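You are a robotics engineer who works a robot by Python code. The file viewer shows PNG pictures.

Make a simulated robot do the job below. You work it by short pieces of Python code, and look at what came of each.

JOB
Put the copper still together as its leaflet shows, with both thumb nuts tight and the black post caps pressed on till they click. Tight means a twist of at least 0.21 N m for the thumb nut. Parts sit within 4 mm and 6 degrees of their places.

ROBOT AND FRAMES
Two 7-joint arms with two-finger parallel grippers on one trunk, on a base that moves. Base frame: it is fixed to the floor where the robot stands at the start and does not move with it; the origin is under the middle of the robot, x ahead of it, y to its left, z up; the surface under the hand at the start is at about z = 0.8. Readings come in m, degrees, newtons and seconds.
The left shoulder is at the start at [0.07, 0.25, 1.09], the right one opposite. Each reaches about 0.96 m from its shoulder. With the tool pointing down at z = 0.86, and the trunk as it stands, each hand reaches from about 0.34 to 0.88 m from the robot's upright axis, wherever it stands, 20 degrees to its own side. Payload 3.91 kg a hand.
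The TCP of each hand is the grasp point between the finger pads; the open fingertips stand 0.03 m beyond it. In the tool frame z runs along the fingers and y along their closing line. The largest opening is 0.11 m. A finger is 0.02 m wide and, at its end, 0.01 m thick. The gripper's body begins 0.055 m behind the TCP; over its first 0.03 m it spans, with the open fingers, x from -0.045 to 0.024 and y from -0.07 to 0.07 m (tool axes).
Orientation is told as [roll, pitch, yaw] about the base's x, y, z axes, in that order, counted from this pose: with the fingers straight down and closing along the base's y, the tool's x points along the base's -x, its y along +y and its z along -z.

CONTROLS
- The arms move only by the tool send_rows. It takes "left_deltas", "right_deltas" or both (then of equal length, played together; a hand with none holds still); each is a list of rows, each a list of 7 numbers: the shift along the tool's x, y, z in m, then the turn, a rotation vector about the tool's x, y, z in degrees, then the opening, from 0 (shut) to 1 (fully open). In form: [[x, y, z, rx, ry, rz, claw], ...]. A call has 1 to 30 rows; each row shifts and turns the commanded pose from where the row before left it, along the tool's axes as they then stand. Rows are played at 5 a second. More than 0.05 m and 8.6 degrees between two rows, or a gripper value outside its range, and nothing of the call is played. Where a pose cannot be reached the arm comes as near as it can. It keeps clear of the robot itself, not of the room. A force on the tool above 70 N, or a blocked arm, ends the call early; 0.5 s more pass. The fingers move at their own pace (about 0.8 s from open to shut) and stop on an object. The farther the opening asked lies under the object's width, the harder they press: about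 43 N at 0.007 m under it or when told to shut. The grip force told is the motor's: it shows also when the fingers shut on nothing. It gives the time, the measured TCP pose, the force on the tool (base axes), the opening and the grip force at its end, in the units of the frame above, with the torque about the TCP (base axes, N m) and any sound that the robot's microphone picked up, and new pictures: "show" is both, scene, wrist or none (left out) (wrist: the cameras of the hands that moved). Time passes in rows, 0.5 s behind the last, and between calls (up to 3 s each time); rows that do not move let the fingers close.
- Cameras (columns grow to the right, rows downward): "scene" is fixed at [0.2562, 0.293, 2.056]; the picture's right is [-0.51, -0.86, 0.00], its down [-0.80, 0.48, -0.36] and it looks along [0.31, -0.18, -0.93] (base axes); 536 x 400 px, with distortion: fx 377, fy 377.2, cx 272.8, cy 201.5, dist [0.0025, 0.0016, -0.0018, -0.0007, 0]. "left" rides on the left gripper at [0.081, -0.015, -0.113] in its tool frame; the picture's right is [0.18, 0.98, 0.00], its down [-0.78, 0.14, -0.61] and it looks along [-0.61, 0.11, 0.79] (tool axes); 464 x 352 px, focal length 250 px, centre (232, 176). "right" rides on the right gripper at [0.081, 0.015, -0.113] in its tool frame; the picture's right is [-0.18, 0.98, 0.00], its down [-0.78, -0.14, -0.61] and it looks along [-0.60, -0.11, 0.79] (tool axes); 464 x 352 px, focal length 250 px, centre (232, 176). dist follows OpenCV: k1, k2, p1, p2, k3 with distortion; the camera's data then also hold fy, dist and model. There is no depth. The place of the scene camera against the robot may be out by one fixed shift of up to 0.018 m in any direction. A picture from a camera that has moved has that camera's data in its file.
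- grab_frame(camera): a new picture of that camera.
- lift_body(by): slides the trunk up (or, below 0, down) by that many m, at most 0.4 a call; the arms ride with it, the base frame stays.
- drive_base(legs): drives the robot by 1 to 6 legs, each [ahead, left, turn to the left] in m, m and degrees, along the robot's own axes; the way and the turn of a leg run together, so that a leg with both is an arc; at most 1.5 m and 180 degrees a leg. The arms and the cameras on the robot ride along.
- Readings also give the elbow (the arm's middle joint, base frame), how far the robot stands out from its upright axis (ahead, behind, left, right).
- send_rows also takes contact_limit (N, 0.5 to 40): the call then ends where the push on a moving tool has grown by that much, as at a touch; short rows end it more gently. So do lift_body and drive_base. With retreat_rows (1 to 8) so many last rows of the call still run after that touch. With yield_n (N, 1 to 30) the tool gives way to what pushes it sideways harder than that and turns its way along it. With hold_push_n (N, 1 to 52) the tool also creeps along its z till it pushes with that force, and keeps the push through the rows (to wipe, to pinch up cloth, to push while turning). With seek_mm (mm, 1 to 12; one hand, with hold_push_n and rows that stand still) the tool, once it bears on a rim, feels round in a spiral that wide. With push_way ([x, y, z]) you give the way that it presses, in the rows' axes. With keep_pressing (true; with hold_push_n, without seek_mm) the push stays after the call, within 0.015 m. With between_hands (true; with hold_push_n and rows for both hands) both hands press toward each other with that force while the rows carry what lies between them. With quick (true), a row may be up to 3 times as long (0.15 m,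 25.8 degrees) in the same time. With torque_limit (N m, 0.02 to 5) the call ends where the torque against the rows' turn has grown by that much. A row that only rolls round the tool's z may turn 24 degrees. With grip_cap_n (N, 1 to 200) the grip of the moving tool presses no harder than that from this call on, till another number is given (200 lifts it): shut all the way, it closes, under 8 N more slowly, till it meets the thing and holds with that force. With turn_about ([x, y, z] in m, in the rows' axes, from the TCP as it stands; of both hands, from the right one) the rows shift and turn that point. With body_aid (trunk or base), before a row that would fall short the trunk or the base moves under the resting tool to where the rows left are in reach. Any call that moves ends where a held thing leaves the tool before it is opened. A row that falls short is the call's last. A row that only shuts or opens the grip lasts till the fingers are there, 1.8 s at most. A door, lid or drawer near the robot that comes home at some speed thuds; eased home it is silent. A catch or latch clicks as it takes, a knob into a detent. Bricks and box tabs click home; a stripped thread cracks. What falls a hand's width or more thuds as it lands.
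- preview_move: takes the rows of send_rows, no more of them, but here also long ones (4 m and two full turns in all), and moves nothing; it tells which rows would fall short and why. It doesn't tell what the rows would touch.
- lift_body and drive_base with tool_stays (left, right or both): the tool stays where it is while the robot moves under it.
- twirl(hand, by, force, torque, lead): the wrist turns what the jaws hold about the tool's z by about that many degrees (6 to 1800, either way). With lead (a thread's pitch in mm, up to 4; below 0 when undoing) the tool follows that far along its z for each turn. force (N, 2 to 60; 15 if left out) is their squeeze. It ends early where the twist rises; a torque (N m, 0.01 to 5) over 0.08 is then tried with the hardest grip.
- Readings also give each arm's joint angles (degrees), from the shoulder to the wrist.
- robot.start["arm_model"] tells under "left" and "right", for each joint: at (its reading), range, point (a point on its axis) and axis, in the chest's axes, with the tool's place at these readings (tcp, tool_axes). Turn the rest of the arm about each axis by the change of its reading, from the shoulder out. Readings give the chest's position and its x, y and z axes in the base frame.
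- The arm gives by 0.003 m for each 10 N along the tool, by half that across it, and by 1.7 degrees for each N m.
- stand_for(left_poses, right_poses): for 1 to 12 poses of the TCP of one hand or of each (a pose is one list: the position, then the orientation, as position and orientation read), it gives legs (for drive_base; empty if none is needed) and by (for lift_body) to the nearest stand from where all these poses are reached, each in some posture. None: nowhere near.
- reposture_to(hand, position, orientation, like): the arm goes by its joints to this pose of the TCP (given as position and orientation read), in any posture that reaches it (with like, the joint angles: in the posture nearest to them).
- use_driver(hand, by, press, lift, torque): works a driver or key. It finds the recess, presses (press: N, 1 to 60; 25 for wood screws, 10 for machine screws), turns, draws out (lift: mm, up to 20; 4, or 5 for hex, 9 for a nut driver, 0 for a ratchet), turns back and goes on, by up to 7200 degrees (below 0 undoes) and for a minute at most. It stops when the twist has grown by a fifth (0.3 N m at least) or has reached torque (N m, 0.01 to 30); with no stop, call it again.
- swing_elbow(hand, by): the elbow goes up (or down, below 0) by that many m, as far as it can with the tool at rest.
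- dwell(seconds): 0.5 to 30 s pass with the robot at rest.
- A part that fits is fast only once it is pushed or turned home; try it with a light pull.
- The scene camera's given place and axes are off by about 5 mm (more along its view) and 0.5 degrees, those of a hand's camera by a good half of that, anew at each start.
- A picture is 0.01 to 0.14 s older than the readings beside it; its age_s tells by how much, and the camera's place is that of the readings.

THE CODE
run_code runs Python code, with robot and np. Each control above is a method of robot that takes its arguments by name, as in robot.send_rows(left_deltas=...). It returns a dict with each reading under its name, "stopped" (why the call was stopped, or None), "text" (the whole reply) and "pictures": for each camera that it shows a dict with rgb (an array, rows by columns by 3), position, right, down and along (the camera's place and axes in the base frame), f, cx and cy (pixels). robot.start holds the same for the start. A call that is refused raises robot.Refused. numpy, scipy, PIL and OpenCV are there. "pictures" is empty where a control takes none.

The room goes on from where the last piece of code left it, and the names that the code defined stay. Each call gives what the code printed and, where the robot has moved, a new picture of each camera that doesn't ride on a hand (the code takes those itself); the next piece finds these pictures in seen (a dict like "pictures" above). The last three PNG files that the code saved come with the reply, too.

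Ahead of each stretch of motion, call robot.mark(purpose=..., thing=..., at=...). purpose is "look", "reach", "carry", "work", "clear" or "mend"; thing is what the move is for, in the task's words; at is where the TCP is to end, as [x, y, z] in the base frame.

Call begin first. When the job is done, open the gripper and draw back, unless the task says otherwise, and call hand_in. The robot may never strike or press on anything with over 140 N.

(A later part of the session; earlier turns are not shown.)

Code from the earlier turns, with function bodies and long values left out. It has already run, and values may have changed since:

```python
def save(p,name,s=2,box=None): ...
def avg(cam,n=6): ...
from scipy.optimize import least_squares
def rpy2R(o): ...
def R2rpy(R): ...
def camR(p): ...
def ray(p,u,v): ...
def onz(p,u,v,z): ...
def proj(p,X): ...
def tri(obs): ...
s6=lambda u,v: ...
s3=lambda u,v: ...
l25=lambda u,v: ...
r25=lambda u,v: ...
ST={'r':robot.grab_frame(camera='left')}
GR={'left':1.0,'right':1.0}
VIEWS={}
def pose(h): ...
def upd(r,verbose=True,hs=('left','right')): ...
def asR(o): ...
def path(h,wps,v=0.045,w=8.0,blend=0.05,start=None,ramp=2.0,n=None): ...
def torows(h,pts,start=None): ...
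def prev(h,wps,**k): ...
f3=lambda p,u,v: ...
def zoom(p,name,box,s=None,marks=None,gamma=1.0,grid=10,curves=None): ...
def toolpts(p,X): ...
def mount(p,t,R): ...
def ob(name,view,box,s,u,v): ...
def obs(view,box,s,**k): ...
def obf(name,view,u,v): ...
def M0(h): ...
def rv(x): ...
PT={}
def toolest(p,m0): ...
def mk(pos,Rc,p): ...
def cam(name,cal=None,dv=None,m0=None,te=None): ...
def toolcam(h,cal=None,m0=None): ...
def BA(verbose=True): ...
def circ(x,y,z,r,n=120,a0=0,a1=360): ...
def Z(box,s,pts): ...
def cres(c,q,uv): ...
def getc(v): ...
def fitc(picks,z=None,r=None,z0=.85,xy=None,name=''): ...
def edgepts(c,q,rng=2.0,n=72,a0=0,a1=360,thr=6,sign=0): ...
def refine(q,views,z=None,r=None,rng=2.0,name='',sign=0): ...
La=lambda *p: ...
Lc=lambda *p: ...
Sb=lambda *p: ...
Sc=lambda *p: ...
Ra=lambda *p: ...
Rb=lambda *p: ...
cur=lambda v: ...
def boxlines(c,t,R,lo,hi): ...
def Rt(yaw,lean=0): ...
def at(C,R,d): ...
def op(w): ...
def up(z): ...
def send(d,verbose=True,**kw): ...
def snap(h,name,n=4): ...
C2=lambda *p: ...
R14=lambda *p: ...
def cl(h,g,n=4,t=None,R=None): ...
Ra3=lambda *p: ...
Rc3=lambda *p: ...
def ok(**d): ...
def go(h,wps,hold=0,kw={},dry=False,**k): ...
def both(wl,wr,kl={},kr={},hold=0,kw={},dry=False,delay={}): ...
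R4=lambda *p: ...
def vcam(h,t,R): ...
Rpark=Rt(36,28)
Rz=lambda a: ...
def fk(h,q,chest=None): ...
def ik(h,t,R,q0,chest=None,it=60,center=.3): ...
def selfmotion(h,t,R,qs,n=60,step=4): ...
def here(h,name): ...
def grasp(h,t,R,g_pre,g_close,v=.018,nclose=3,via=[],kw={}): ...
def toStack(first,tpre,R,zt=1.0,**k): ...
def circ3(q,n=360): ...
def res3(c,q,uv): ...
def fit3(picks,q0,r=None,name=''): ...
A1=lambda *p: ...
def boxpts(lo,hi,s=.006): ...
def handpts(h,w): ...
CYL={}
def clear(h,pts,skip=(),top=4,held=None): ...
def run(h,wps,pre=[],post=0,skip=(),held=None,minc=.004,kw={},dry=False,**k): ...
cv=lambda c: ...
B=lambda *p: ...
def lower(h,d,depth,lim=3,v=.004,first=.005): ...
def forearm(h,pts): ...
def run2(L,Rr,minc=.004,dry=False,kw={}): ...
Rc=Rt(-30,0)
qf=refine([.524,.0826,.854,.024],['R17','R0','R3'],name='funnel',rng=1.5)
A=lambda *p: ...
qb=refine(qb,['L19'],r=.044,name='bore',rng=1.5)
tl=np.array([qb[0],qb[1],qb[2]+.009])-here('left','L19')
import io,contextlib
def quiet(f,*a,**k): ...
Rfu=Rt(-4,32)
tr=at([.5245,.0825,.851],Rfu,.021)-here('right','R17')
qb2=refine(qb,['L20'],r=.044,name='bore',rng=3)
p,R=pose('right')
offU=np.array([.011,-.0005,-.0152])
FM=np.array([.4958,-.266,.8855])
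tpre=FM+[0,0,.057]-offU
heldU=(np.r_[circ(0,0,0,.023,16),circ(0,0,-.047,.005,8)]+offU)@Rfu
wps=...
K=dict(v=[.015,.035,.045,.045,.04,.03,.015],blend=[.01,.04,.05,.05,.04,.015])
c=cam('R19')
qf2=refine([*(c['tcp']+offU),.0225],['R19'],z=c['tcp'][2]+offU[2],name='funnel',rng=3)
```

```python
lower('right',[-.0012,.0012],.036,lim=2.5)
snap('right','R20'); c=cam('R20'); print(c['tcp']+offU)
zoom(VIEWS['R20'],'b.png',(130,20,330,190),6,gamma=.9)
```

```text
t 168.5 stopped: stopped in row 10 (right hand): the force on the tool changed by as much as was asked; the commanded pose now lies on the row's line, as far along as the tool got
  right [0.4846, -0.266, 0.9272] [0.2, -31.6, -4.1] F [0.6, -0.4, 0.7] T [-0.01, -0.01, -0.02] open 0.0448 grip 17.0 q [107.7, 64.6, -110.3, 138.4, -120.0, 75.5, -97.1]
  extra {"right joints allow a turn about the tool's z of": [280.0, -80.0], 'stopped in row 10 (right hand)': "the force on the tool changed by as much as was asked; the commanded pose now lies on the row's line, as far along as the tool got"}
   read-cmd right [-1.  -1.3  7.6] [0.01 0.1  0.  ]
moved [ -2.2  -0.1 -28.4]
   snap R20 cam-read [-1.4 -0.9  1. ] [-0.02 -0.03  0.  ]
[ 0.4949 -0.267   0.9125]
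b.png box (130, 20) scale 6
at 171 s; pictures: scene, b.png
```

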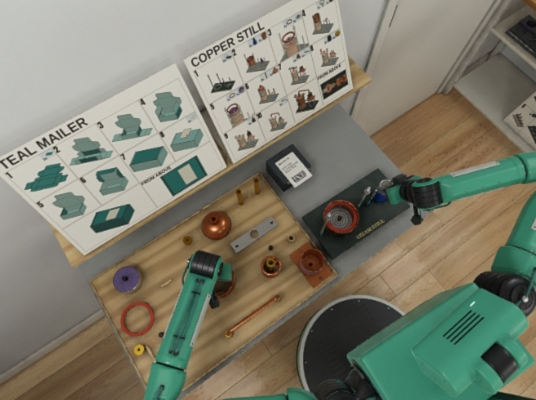

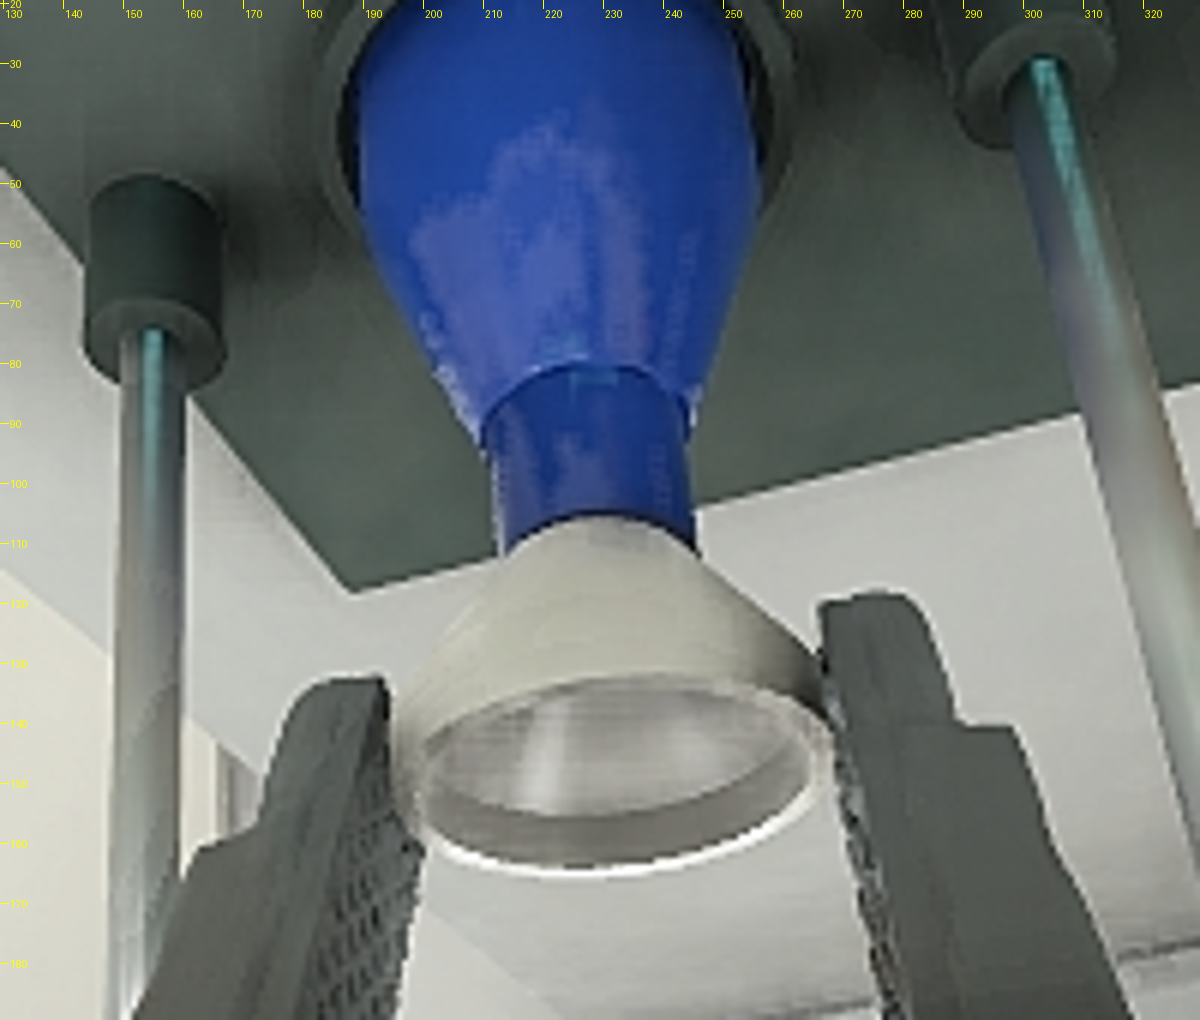

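```python
del CYL['funnel']; CYL['funnel']=(.4955,-.266,.023,.89,.913)
p,R=pose('right'); pl,RL=pose('left'); Rc2=Rt(-45,0); AX=np.array([.4872,-.0801])
tpark=np.array([.455,-.315,1.08])
offC=np.array([.0012,.0004,.077])   # column foot centre in the tool frame
tpre=np.r_[AX,.9125]-Rc2@offC
heldC=np.r_[circ(0,0,.077,.052,40),circ(0,0,-.004,.056,40),circ(0,0,.01,.056,40)]+[.0012,.0004,0]
robot.mark(purpose='carry',thing='column onto the boiler (right hand draws back from the funnel)',at=[*AX,.977])
run2(dict(wps=[(pl+[0,0,.12],Rc),([.45,.2,1.03],Rc2),([.38,.05,1.02],Rc2),([.385,-.081,1.0],Rc2),(tpre+[0,0,.009],Rc2),(tpre,Rc2)],k=dict(v=[.03,.045,.045,.04,.025,.01],blend=[.05,.06,.06,.035,.006]),held=heldC,skip=('column',)),
     dict(pre=[op(.058)]*2,wps=[(p+[-.02,0,.06],R),(tpark,Rpark,op(.06))],k=dict(v=.03),skip=('funnel',)))
del CYL['column']
snap('left','L21');snap('right','R21'); c=cam('L21'); b=c['tcp']+c['R']@offC; print(b)
cv=lambda c:[proj(c,circ(*b,.0515,n=50)),proj(c,circ(*AX,.9053,.056,n=60))]
zoom(VIEWS['L21'],'a.png',(120,0,350,170),6,gamma=.75,curves=cv(c),marks=proj(c,[PT[k] for k in ('rodRb','rodLb','post1','foot1')]))
zoom(VIEWS['R21'],'b.png',(270,0,464,190),6,gamma=.75,curves=cv(cam('R21')),marks=proj(cam('R21'),[PT[k] for k in ('rodRb','rodLb','post1','rodL','rodR')]))
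```

```text
clearance left [('boiler', 7, 'held', 20), ('rodLc', 10, 'held', 18), ('rodL', 11, 'held', 19), ('rodRc', 12, 'held', 18)]
forearm left 89 ('rodL', 20) end q [108.   8. -96.  97. 107. -84.  42.] elbow [0.45 0.29 1.21]
clearance right [('post1', 7, 'fing', 0), ('post2', 9, 'fing', 0), ('flask', 24, 'fing', 0), ('rodRc', 47, 'body', 1)]
forearm right 105 ('rodR', 0) end q [ 123.   79.  -97.  129.  -77.   79. -163.] elbow [ 0.15 -0.64  1.14]
rows 21 arms apart 0.234
t 177.1 stopped: None
  left [0.484, -0.0816, 0.9881] [0.3, 0.1, -45.2] F [0.2, -0.1, -3.0] T [-0.02, -0.02, -0.03] open 0.0676 grip 0.0 q [107.4, 8.2, -95.5, 98.3, 106.3, -84.9, 43.5]
  right [0.4526, -0.3142, 1.0793] [-0.1, -28.5, 36.1] F [-0.3, 0.8, -0.2] T [0.0, -0.02, 0.0] open 0.0602 grip 0.1 q [122.7, 79.3, -95.9, 130.1, -76.7, 78.6, -162.8]
  extra {"left joints allow a turn about the tool's z of": [210.0, -160.0], "right joints allow a turn about the tool's z of": [330.0, -10.0]}
   read-cmd left [-1.3  1.6 -3.2] [-0.07  0.17  0.5 ]
   read-cmd right [-2.4  0.8 -0.7] [ 0.22 -0.46  0.05]
   snap L21 cam-read [-0.5 -1.7 -0.6] [ 0.08 -0.06  0.17]
   snap R21 cam-read [-0.5  0.1  0. ] [-0.   -0.02 -0.1 ]
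[ 0.4835 -0.0808  0.9108]
a.png box (120, 0) scale 6
b.png box (270, 0) scale 6
at 181 s; pictures: scene, a.png, b.png
```

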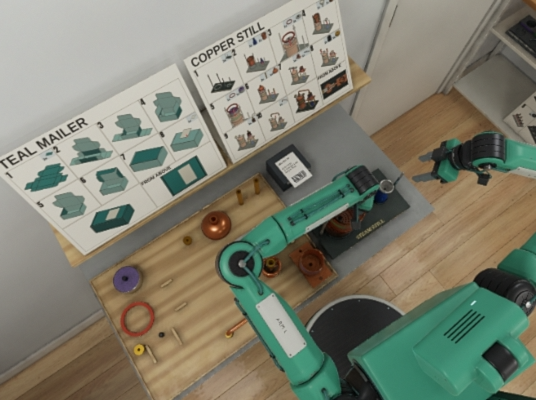

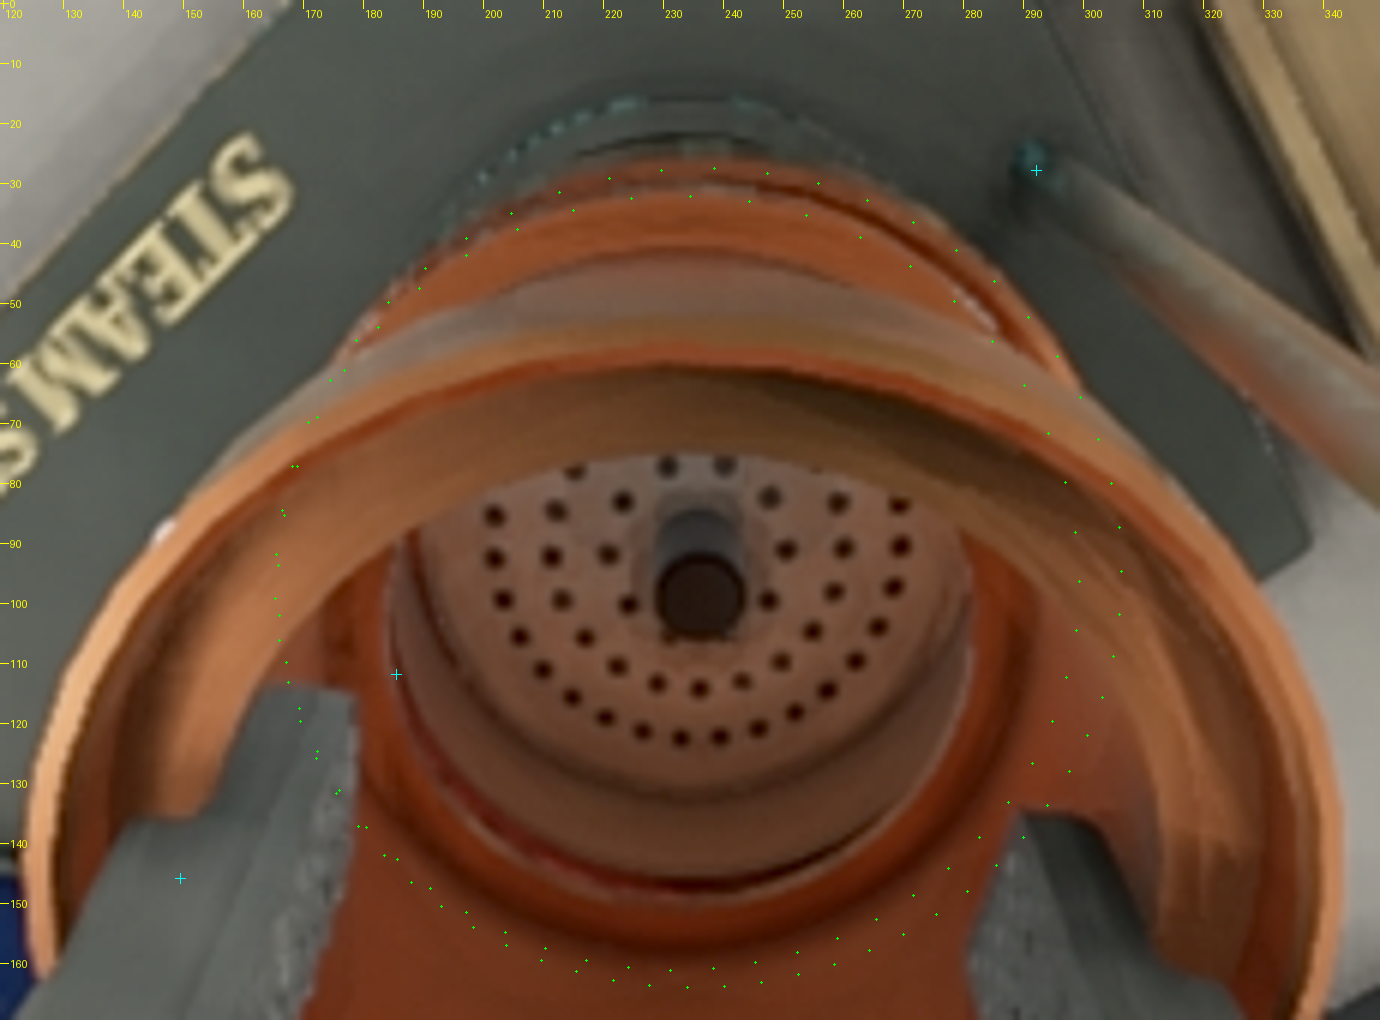

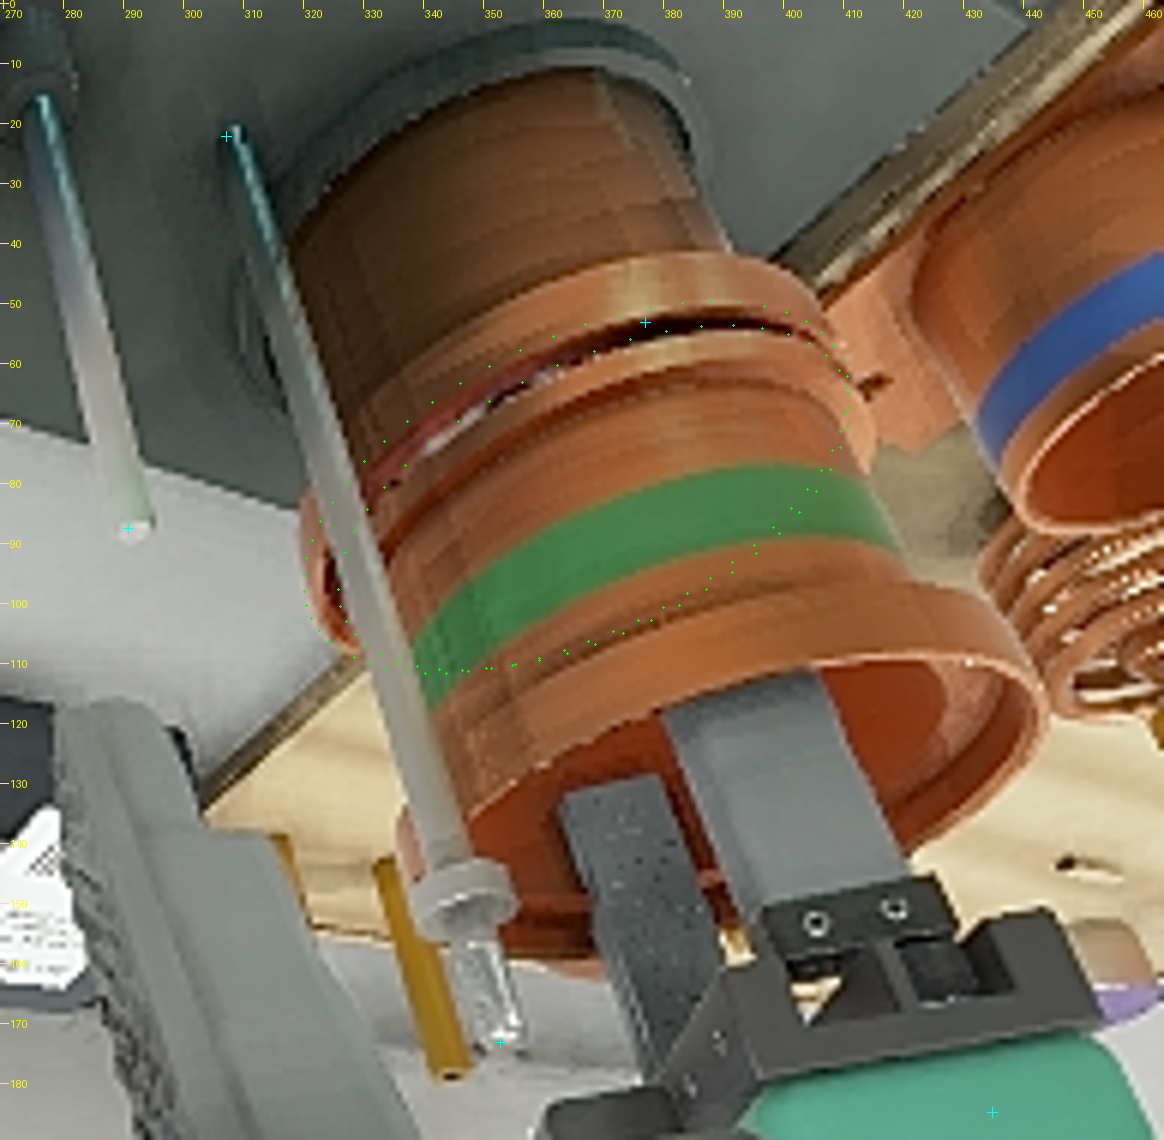

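```python
A=lambda *p:Z((120,0),6,p); B=lambda *p:Z((270,0),6,p)
zf=b[2]
f1=fitc({'L21':A((385,340),(470,255),(570,208),(690,191),(810,205),(920,258),(995,330))},z=zf+.004,r=.0515,name='flange (L)')
f2=refine([*b[:2],zf+.0045,.0372],[('L21',0,360)],z=zf+.0045,name='ledge inner',rng=2.5)
f3_=refine([*f1[:3],.0515],[('L21',95,175)],z=f1[2],r=.0515,name='flange auto',rng=1.5)
l1=refine([*AX,.9055,.056],[('L21',90,180)],z=.9055,r=.056,name='lip auto',rng=2.5,sign=-1)
l2=refine([*AX,.9,.042],[('L21',-90,0)],z=.9,r=.042,name='gasket inner',rng=2)
s=refine([*AX,.87,.0422],[('L21',-130,40)],z=.87,r=.0422,name='sieve',rng=2.5)
print('knob',onz(c,*A((700,598))[0],.889))
fr=fitc({'R21':B((390,500),(470,420),(560,372),(650,340),(740,328),(810,340))},z=zf,r=.0515,name='foot (R)')
lr=fitc({'R21':B((372,475),(460,400),(560,345),(650,318),(740,308),(810,322),(322,570),(335,630))},z=.9055,r=.0535,name='lip (R)')
```

```text
flange (L) [ 0.4091 -0.0267  0.9148  0.0515] rms 14.86
ledge inner [ 0.4826 -0.0799  0.9153  0.0368] med 0.38 51
Traceback (most recent call last):
  File "code58", line 6, in <module>
    f3_=refine([*f1[:3],.0515],[('L21',95,175)],z=f1[2],r=.0515,name='flange auto',rng=1.5)
  File "code13", line 46, in refine
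    s=least_squares(lambda x:np.concatenate([cres(c,full(x),uv) for c,uv in pk]),q0[free],x_scale=.001,loss='cauchy',f_scale=.4); q=full(s.x)
  File "code13", line 46, in <lambda>
    s=least_squares(lambda x:np.concatenate([cres(c,full(x),uv) for c,uv in pk]),q0[free],x_scale=.001,loss='cauchy',f_scale=.4); q=full(s.x)
                             ~~~~~~~~~~~~~~^^^^^^^^^^^^^^^^^^^^^^^^^^^^^^^^^^^^^
ValueError: need at least one array to concatenate
at 181 s; pictures: none, as the robot has not moved
```

```python
def fitxy(v,uv,q0,name=''):
    c=getc(v); s=least_squares(lambda x:cres(c,[*x,*q0[2:4]],uv),np.array(q0[:2],float),x_scale=.001,loss='soft_l1',f_scale=.5)
    print(name,s.x,'rms',np.sqrt(np.mean(s.fun**2)).round(2)); return s.x
f1=fitxy('L21',A((385,325),(470,255),(570,208),(690,191),(810,205),(920,258),(995,330)),[*b[:2],zf+.004,.0515],'flange (L)')
f3_=refine([*f1,zf+.004,.0515],[('L21',95,175)],z=zf+.004,r=.0515,name='flange auto',rng=1.5)
l1=refine([*AX,.9055,.056],[('L21',90,180)],z=.9055,r=.056,name='lip auto',rng=2.5,sign=-1)
s=refine([*AX,.87,.0422],[('L21',-130,40)],z=.87,r=.0422,name='sieve',rng=2.5)
print('knob',onz(c,*A((700,598))[0],.889))
fr=fitxy('R21',B((390,500),(470,420),(560,372),(650,340),(740,328),(810,340)),[*b[:2],zf,.0515],'foot (R)')
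lr=fitxy('R21',B((372,475),(460,400),(560,345),(650,318),(740,308),(810,322),(322,570),(335,630)),[*AX,.9055,.0535],'lip (R)')
```

```text
flange (L) [ 0.4833 -0.0792] rms 0.38
flange auto [ 0.4828 -0.0792  0.9148  0.0515] med 0.27 72
lip auto [ 0.488  -0.0792  0.9055  0.056 ] med 0.47 39
sieve [ 0.4846 -0.078   0.87    0.0422] med 0.31 54
knob [ 0.487  -0.0793  0.889 ]
foot (R) [ 0.4828 -0.078 ] rms 0.24
lip (R) [ 0.4856 -0.0789] rms 0.59
at 181 s; pictures: none, as the robot has not moved
```

```python
lower('left',[.0039,0],.016,lim=5,v=.002,first=.001)
snap('left','L22');snap('right','R22'); c=cam('L22'); b=c['tcp']+c['R']@offC; print(b)
zoom(VIEWS['L22'],'a.png',(120,0,350,170),5,gamma=.75)
zoom(VIEWS['R22'],'b.png',(290,0,464,170),6,gamma=.75)
```

```text
t 185.8 stopped: stopped in row 9 (left hand): the force on the tool changed by as much as was asked; the commanded pose now lies on the row's line, as far along as the tool got
  left [0.4911, -0.0826, 0.9796] [0.3, 0.2, -45.2] F [-0.9, -0.2, -3.9] T [0.03, 0.08, -0.03] open 0.0676 grip 0.0 q [106.5, 8.0, -96.0, 97.5, 105.5, -84.7, 42.8]
  extra {"left joints allow a turn about the tool's z of": [210.0, -160.0], 'stopped in row 9 (left hand)': "the force on the tool changed by as much as was asked; the commanded pose now lies on the row's line, as far along as the tool got"}
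   read-cmd left [ 3.2 -1.   7.5] [0.07 0.07 0.  ]
moved [ 7.1 -1.  -8.5]
   snap L22 cam-read [-1.7  0.3  0.4] [ 0.04 -0.    0.09]
   snap R22 cam-read [-0.5  0.1 -0.1] [-0.   -0.01 -0.1 ]
[ 0.4898 -0.0807  0.9028]
a.png box (120, 0) scale 5
b.png box (290, 0) scale 6
at 190 s; pictures: scene, a.png, b.png
```

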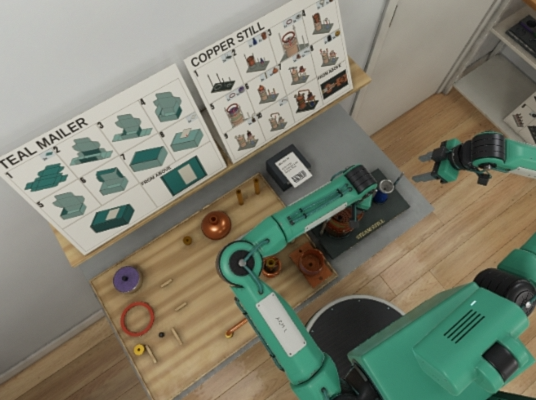

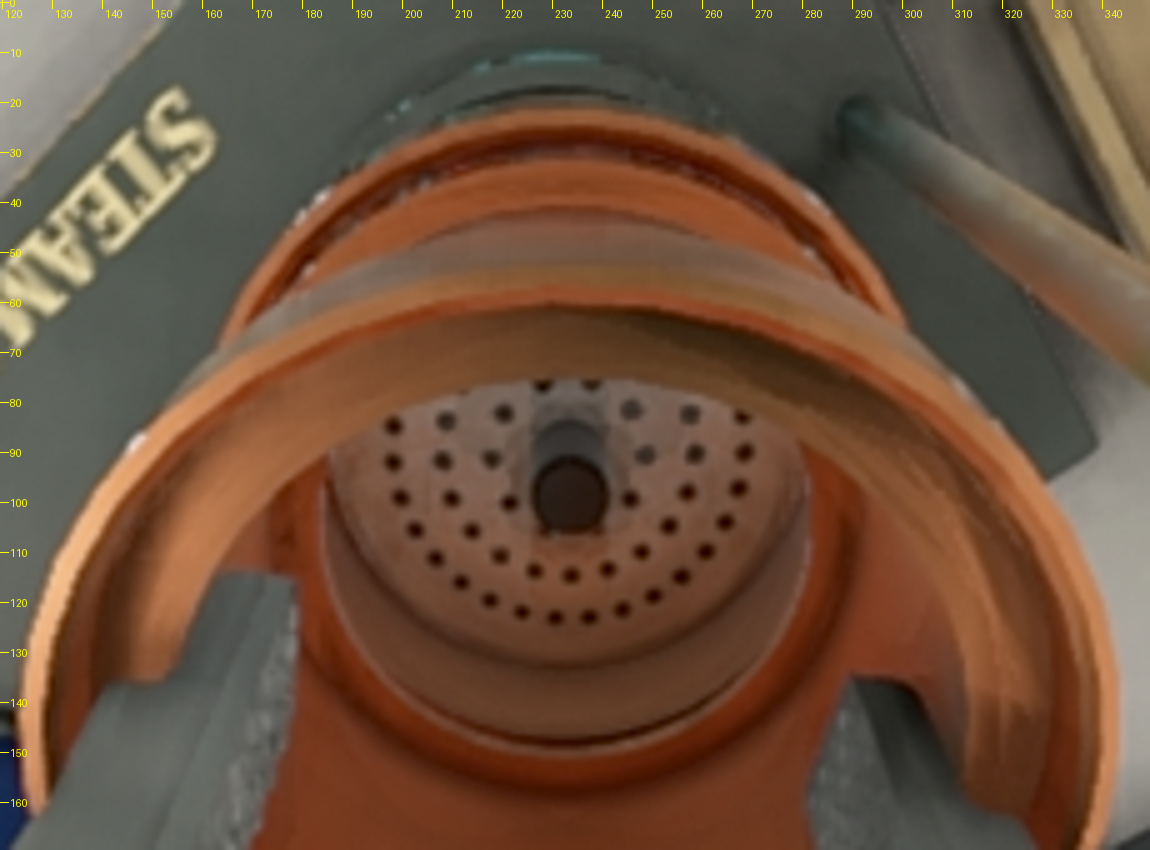

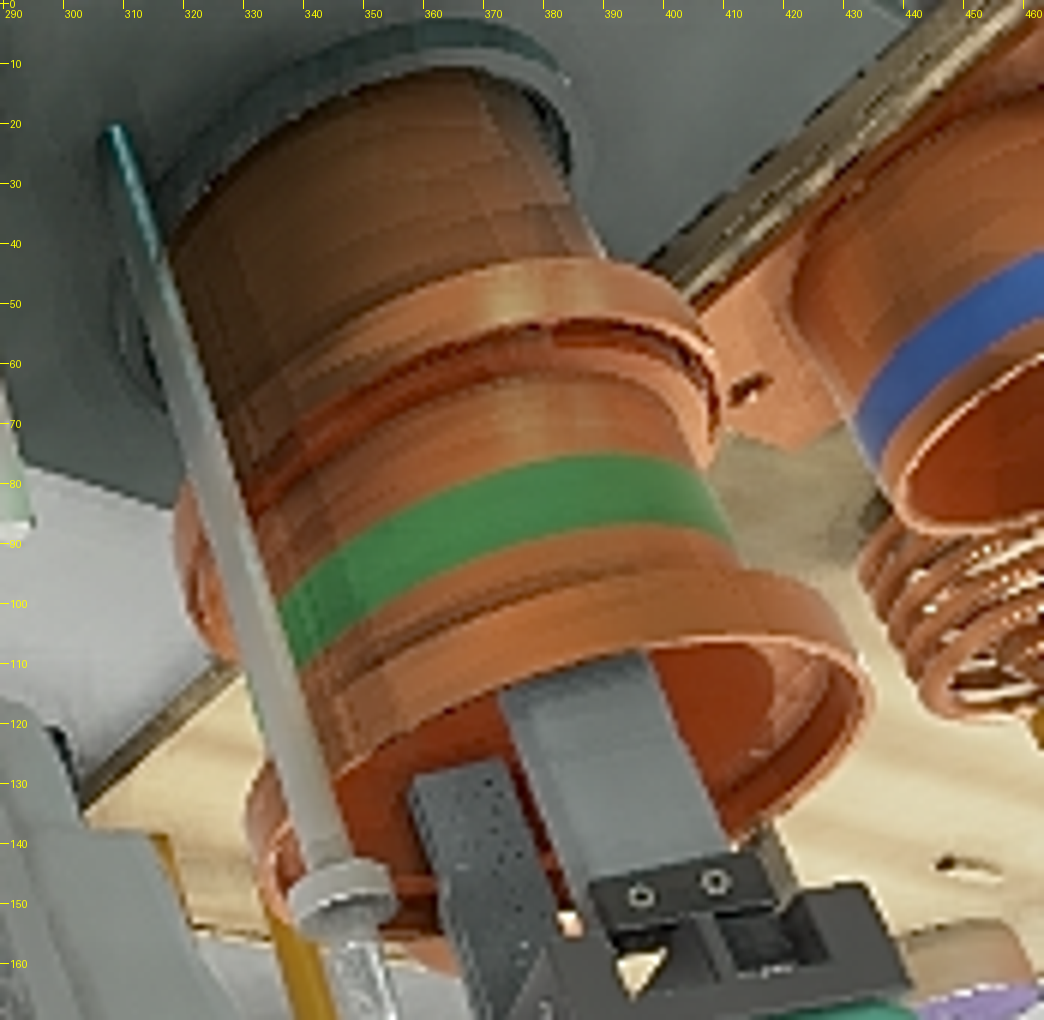

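```python
lower('left',[-.0026,.0002],.009,lim=8,v=.0015,first=.001)
snap('left','L23');snap('right','R23'); c=cam('L23'); b=c['tcp']+c['R']@offC; print(b)
l1=refine([*AX,.9055,.056],[('L23',90,180)],z=.9055,r=.056,name='lip auto',rng=3,sign=-1)
r_=refine([.4871,-.0805,.8245,.0498],[('L23',115,155)],z=.8245,r=.0498,name='ring',rng=2,sign=1)
top=refine([*b[:2],b[2]+.07,.044],['L23'],r=.044,name='bore',rng=2)
zoom(VIEWS['L23'],'a.png',(120,0,350,170),5,gamma=.75,marks=proj(c,[PT[k] for k in ('rodLb','baseFL')]))
zoom(VIEWS['R23'],'b.png',(290,0,464,170),6,gamma=.75)
```

```text
t 194.4 stopped: stopped in row 9 (left hand): the force on the tool changed by as much as was asked; the commanded pose now lies on the row's line, as far along as the tool got
  left [0.4895, -0.0818, 0.9774] [0.3, -0.2, -45.0] F [2.5, 0.8, 1.0] T [-0.02, -0.04, 0.03] open 0.0676 grip 0.0 q [106.2, 8.2, -95.9, 98.2, 105.0, -84.3, 43.4]
  extra {"left joints allow a turn about the tool's z of": [210.0, -160.0], 'stopped in row 9 (left hand)': "the force on the tool changed by as much as was asked; the commanded pose now lies on the row's line, as far along as the tool got"}
   read-cmd left [1.  0.6 6.8] [-0.28 -0.28  0.2 ]
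moved [-1.6  0.8 -2.2]
   snap L23 cam-read [-1.3 -0.9 -0.1] [-0.    0.14 -0.02]
   snap R23 cam-read [-0.5  0.3  0. ] [-0.   -0.01 -0.1 ]
[ 0.4886 -0.0811  0.9003]
lip auto [ 0.4884 -0.0798  0.9055  0.056 ] med 0.19 65
ring [ 0.4879 -0.0803  0.8245  0.0498] med 0.12 60
bore [ 0.4877 -0.0803  0.9695  0.044 ] med 0.19 53
a.png box (120, 0) scale 5
b.png box (290, 0) scale 6
at 198 s; pictures: scene, a.png, b.png
```

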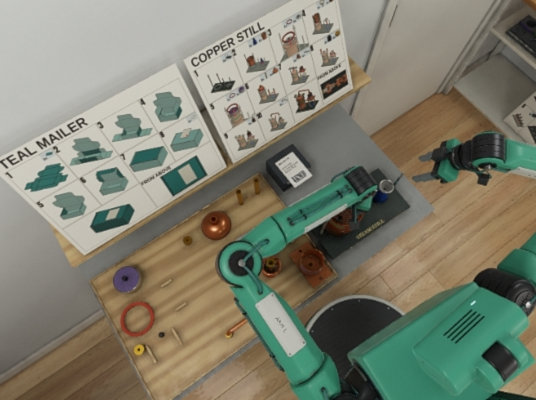

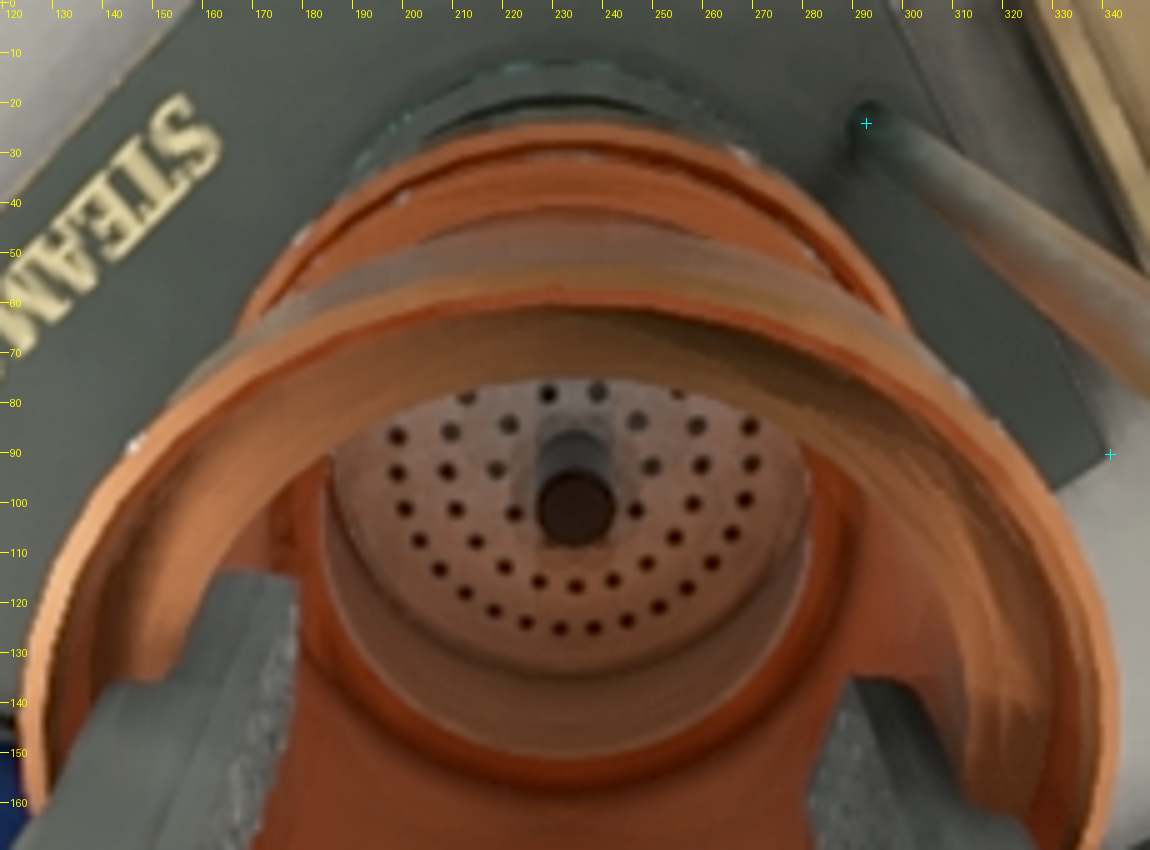

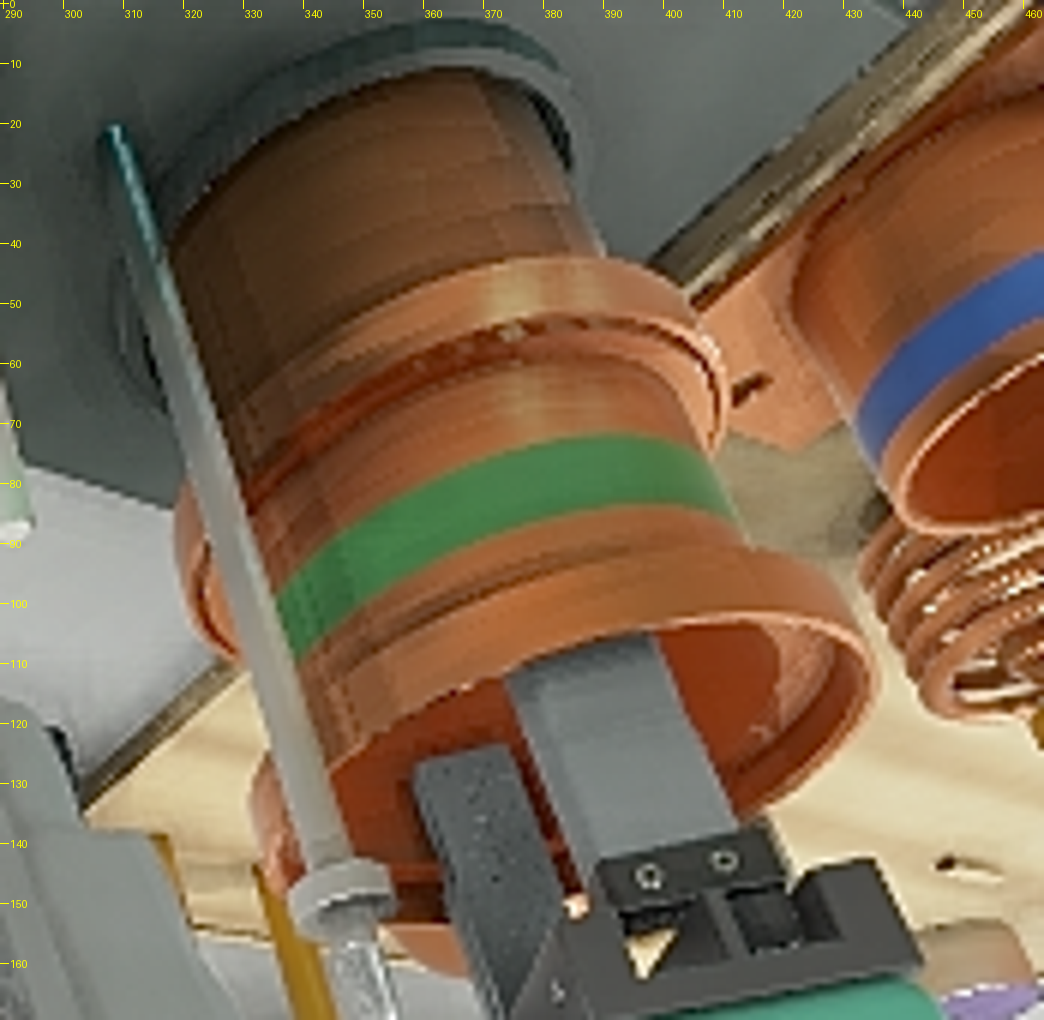

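```python
CYL['boiler']=(.4877,-.0802,.056,.81,.9805)
p,R=pose('left'); Rk=Rt(2.7,22); Ck=np.array([*PT['bknob'][:2],PT['bknob'][2]-.008]); print(PT['bknob'])
robot.mark(purpose='clear',thing='column',at=list(p+[0,0,.1]))
GR['left']=op(.05); robot.mark(purpose='reach',thing='purple basket',at=list(at(Ck,Rk,.023)))
run('left',[(p+[0,0,.11],R,op(.045)),([.54,.10,1.10],Rt(-25,10),op(.04)),([.59,.50,1.02],Rk),(at(Ck,Rk,.023+.09),Rk),(at(Ck,Rk,.023+.05),Rk)],pre=[[0,0,0,0,0,0,op(.05)]],post=2,v=[.025,.045,.045,.04,.02],blend=[.035,.08,.08,.02],skip=('boiler',))
snap('left','L24'); snap('right','R24'); c=cam('L24')
qk=refine([*Ck[:2],.845,.041],['L24','L1','L3'],name='basket top',rng=3)
zoom(VIEWS['L24'],'a.png',(120,0,350,190),6,gamma=.9,curves=[proj(c,circ(*qk,n=50))],marks=proj(c,[PT['bknob']]))
```

```text
[0.6759 0.6125 0.863 ]
clearance left [('rodR', 16, 'box', 0), ('rodL', 17, 'fing', 6), ('rodRc', 21, 'box', 0), ('rodLc', 28, 'body', 0)]
t 205.6 stopped: None
  left [0.6481, 0.6116, 0.9183] [0.0, -21.8, 2.4] F [0.9, 0.6, -0.4] T [-0.03, -0.01, 0.0] open 0.0408 grip 0.0 q [99.9, 72.9, -101.8, 79.4, 89.8, -66.5, 9.3]
  extra {'left_mean force': [-0.2, -0.07, -0.15], 'right_mean force': [-0.21, -0.02, -0.22], "left joints allow a turn about the tool's z of": [180.0, -160.0]}
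   read-cmd left [-0.5  0.4 -4.4] [-0.01  0.2  -0.3 ]
   snap L24 cam-read [-0.5 -2.   0.2] [ 0.06 -0.    0.06]
   snap R24 cam-read [ 0.5 -0.1  0.2] [ 0.02  0.06 -0.04]
basket top [0.6742 0.6109 0.8471 0.0415] med 0.25 184
a.png box (120, 0) scale 6
at 206 s; pictures: scene, a.png
```

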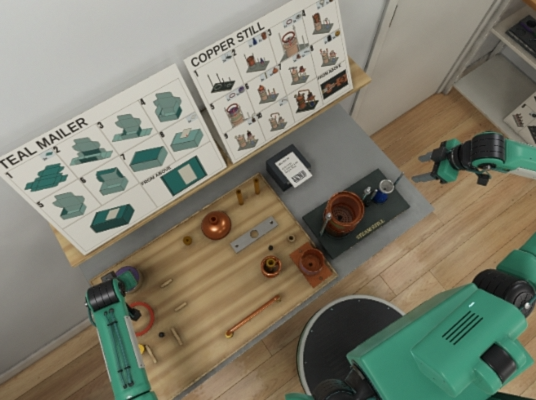

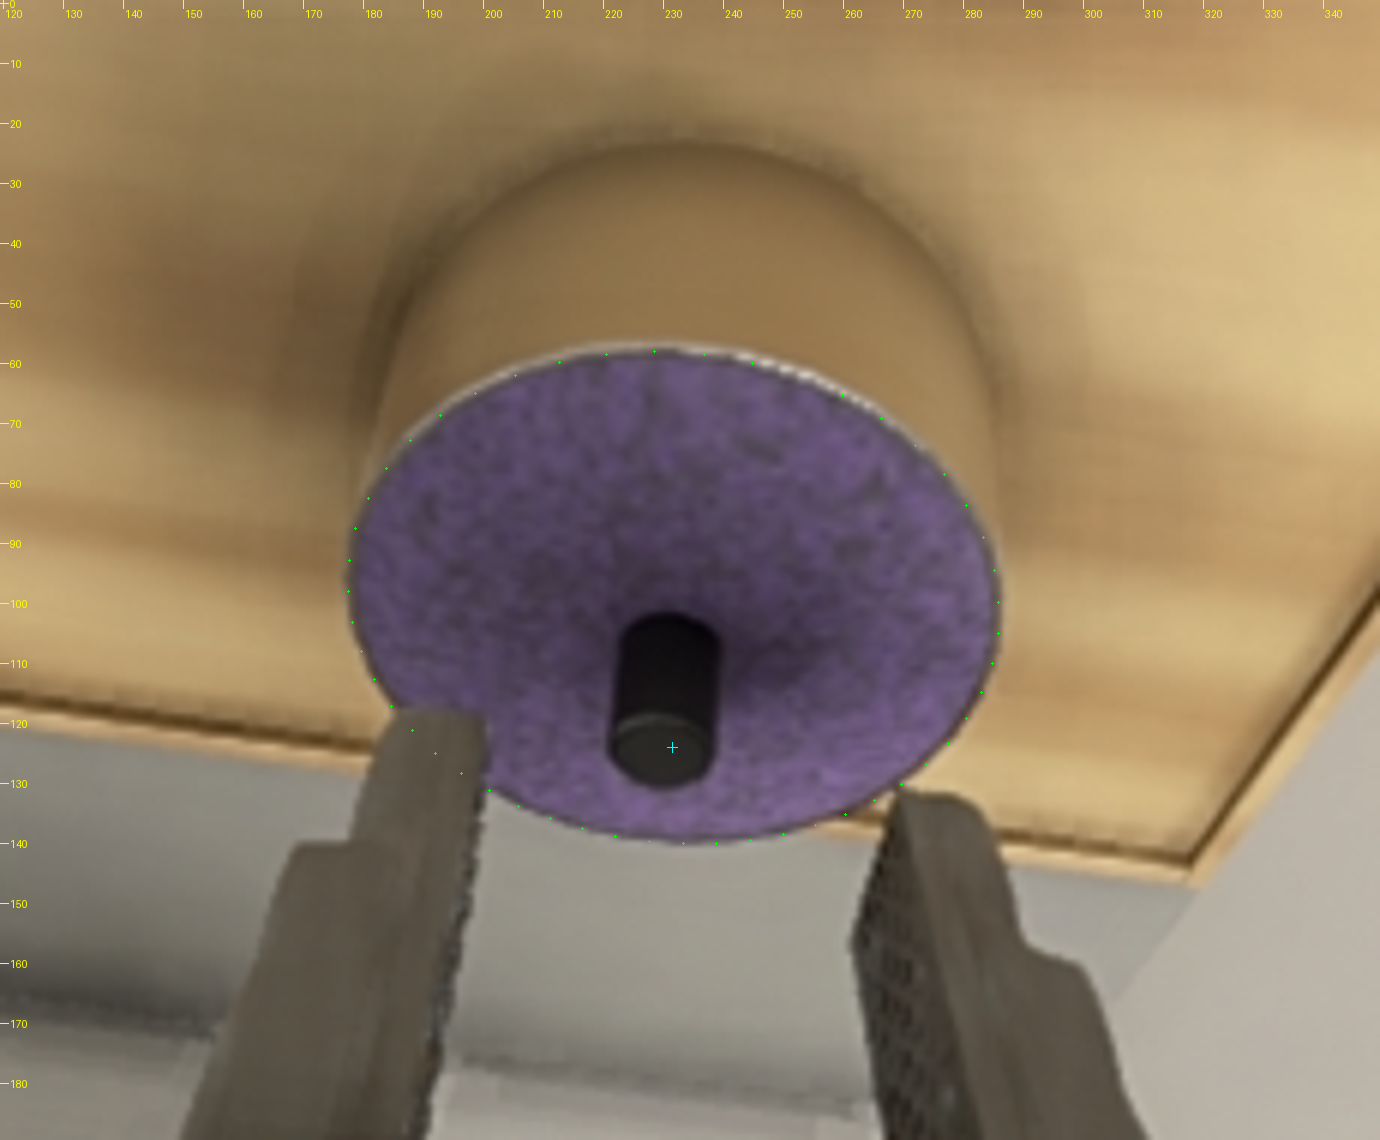

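```python
Ck=np.array([.6745,.611,.859]); t=at(Ck,Rk,.023)-here('left','L24')
grasp('left',t,Rk,op(.028),op(.005))
snap('left','L25'); c=cam('L25')
qk2=refine(qk,['L25'],r=.0415,name='basket top',rng=3); offK=qk2[:3]-c['tcp']; print(offK)
zoom(VIEWS['L25'],'a.png',(120,0,350,190),4,gamma=.9,curves=[proj(c,circ(*qk2,n=50))])
assert .009<ST['r']['left_opening']<.016
p,R=pose('left'); AX=np.array([.4875,-.0802]); del CYL['basket']
heldK=(np.r_[circ(0,0,0,.042,30),circ(0,0,-.04,.042,30),circ(0,0,-.02,.042,30)]+offK)@Rk
tpre=np.r_[AX,.9805+.007+.04]-offK
robot.mark(purpose='carry',thing='purple basket into the column',at=list(np.r_[AX,.945]-offK))
run('left',[(p+[-.008,0,.035],Rk),([.595,.52,1.0],Rk),([.565,.12,1.07],Rk),([.565,-.08,1.075],Rk),(tpre+[0,0,.012],Rk),(tpre,Rk)],post=2,v=[.02,.04,.045,.04,.025,.008],blend=[.02,.06,.08,.035,.008],held=heldK)
snap('left','L26'); snap('right','R25'); c=cam('L26')
qk3=refine([*(c['tcp']+offK),.0415],['L26'],r=.0415,name='basket top',rng=2); print(qk3[:3]-c['tcp'])
cv=lambda c:[proj(c,circ(*qk3,n=50)),proj(c,circ(*qk3[:2],qk3[2]-.04,.0415,n=50)),proj(c,circ(*AX,.980,.056,n=60))]
zoom(VIEWS['L26'],'b.png',(120,0,350,190),6,gamma=.75,curves=cv(c),marks=proj(c,[PT[k] for k in ('rodL','rodR','colL','colR')]))
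zoom(VIEWS['R25'],'c.png',(290,60,464,210),7,gamma=.75,curves=cv(cam('R25')))
```

```text
t 207.8 stopped: None
  left [0.6656, 0.6113, 0.8825] [0.1, -22.2, 2.6] F [0.1, 0.2, 0.5] T [-0.03, 0.0, 0.02] open 0.0127 grip 31.5 q [95.2, 70.4, -102.3, 75.8, 90.1, -61.1, 8.9]
  extra {'left_mean force': [0.21, 0.23, 0.09], 'right_mean force': [-0.25, 0.23, 0.08], "left joints allow a turn about the tool's z of": [180.0, -160.0]}
   read-cmd left [-1.2  0.1 -2.2] [ 0.09  0.   -0.36]
   snap L25 cam-read [-0.3  0.  -0.3] [-0.24  0.01  0.05]
basket top [0.6744 0.6119 0.8477 0.0415] med 0.19 57
[ 0.0089  0.0006 -0.0346]
a.png box (120, 0) scale 4
clearance left [('boiler', 7, 'held', 25), ('rodLc', 19, 'held', 23), ('rodRc', 20, 'held', 24), ('rodL', 26, 'held', 23)]
t 214.2 stopped: None
  left [0.4823, -0.0806, 1.0656] [0.0, -21.9, 3.0] F [0.4, -0.8, -1.3] T [0.0, -0.01, 0.02] open 0.0127 grip 30.8 q [115.7, 8.3, -91.5, 105.9, 93.4, -89.1, 100.3]
  extra {'left_mean force': [0.05, 0.13, -1.32], 'right_mean force': [0.09, 0.24, 0.02], "left joints allow a turn about the tool's z of": [270.0, -70.0]}
   read-cmd left [-1.8  1.2  0.2] [ 0.09  0.1  -0.06]
   snap L26 cam-read [0.1 1.  0.1] [-0.11  0.03 -0.09]
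   snap R25 cam-read [-0.3  0.1  0.3] [ 0.12  0.08 -0.12]
basket top [ 0.4914 -0.0796  1.0306  0.0415] med 0.19 52
[ 0.0091  0.0006 -0.035 ]
b.png box (120, 0) scale 6
c.png box (290, 60) scale 7
at 214 s; pictures: scene, a.png, b.png, c.png
```

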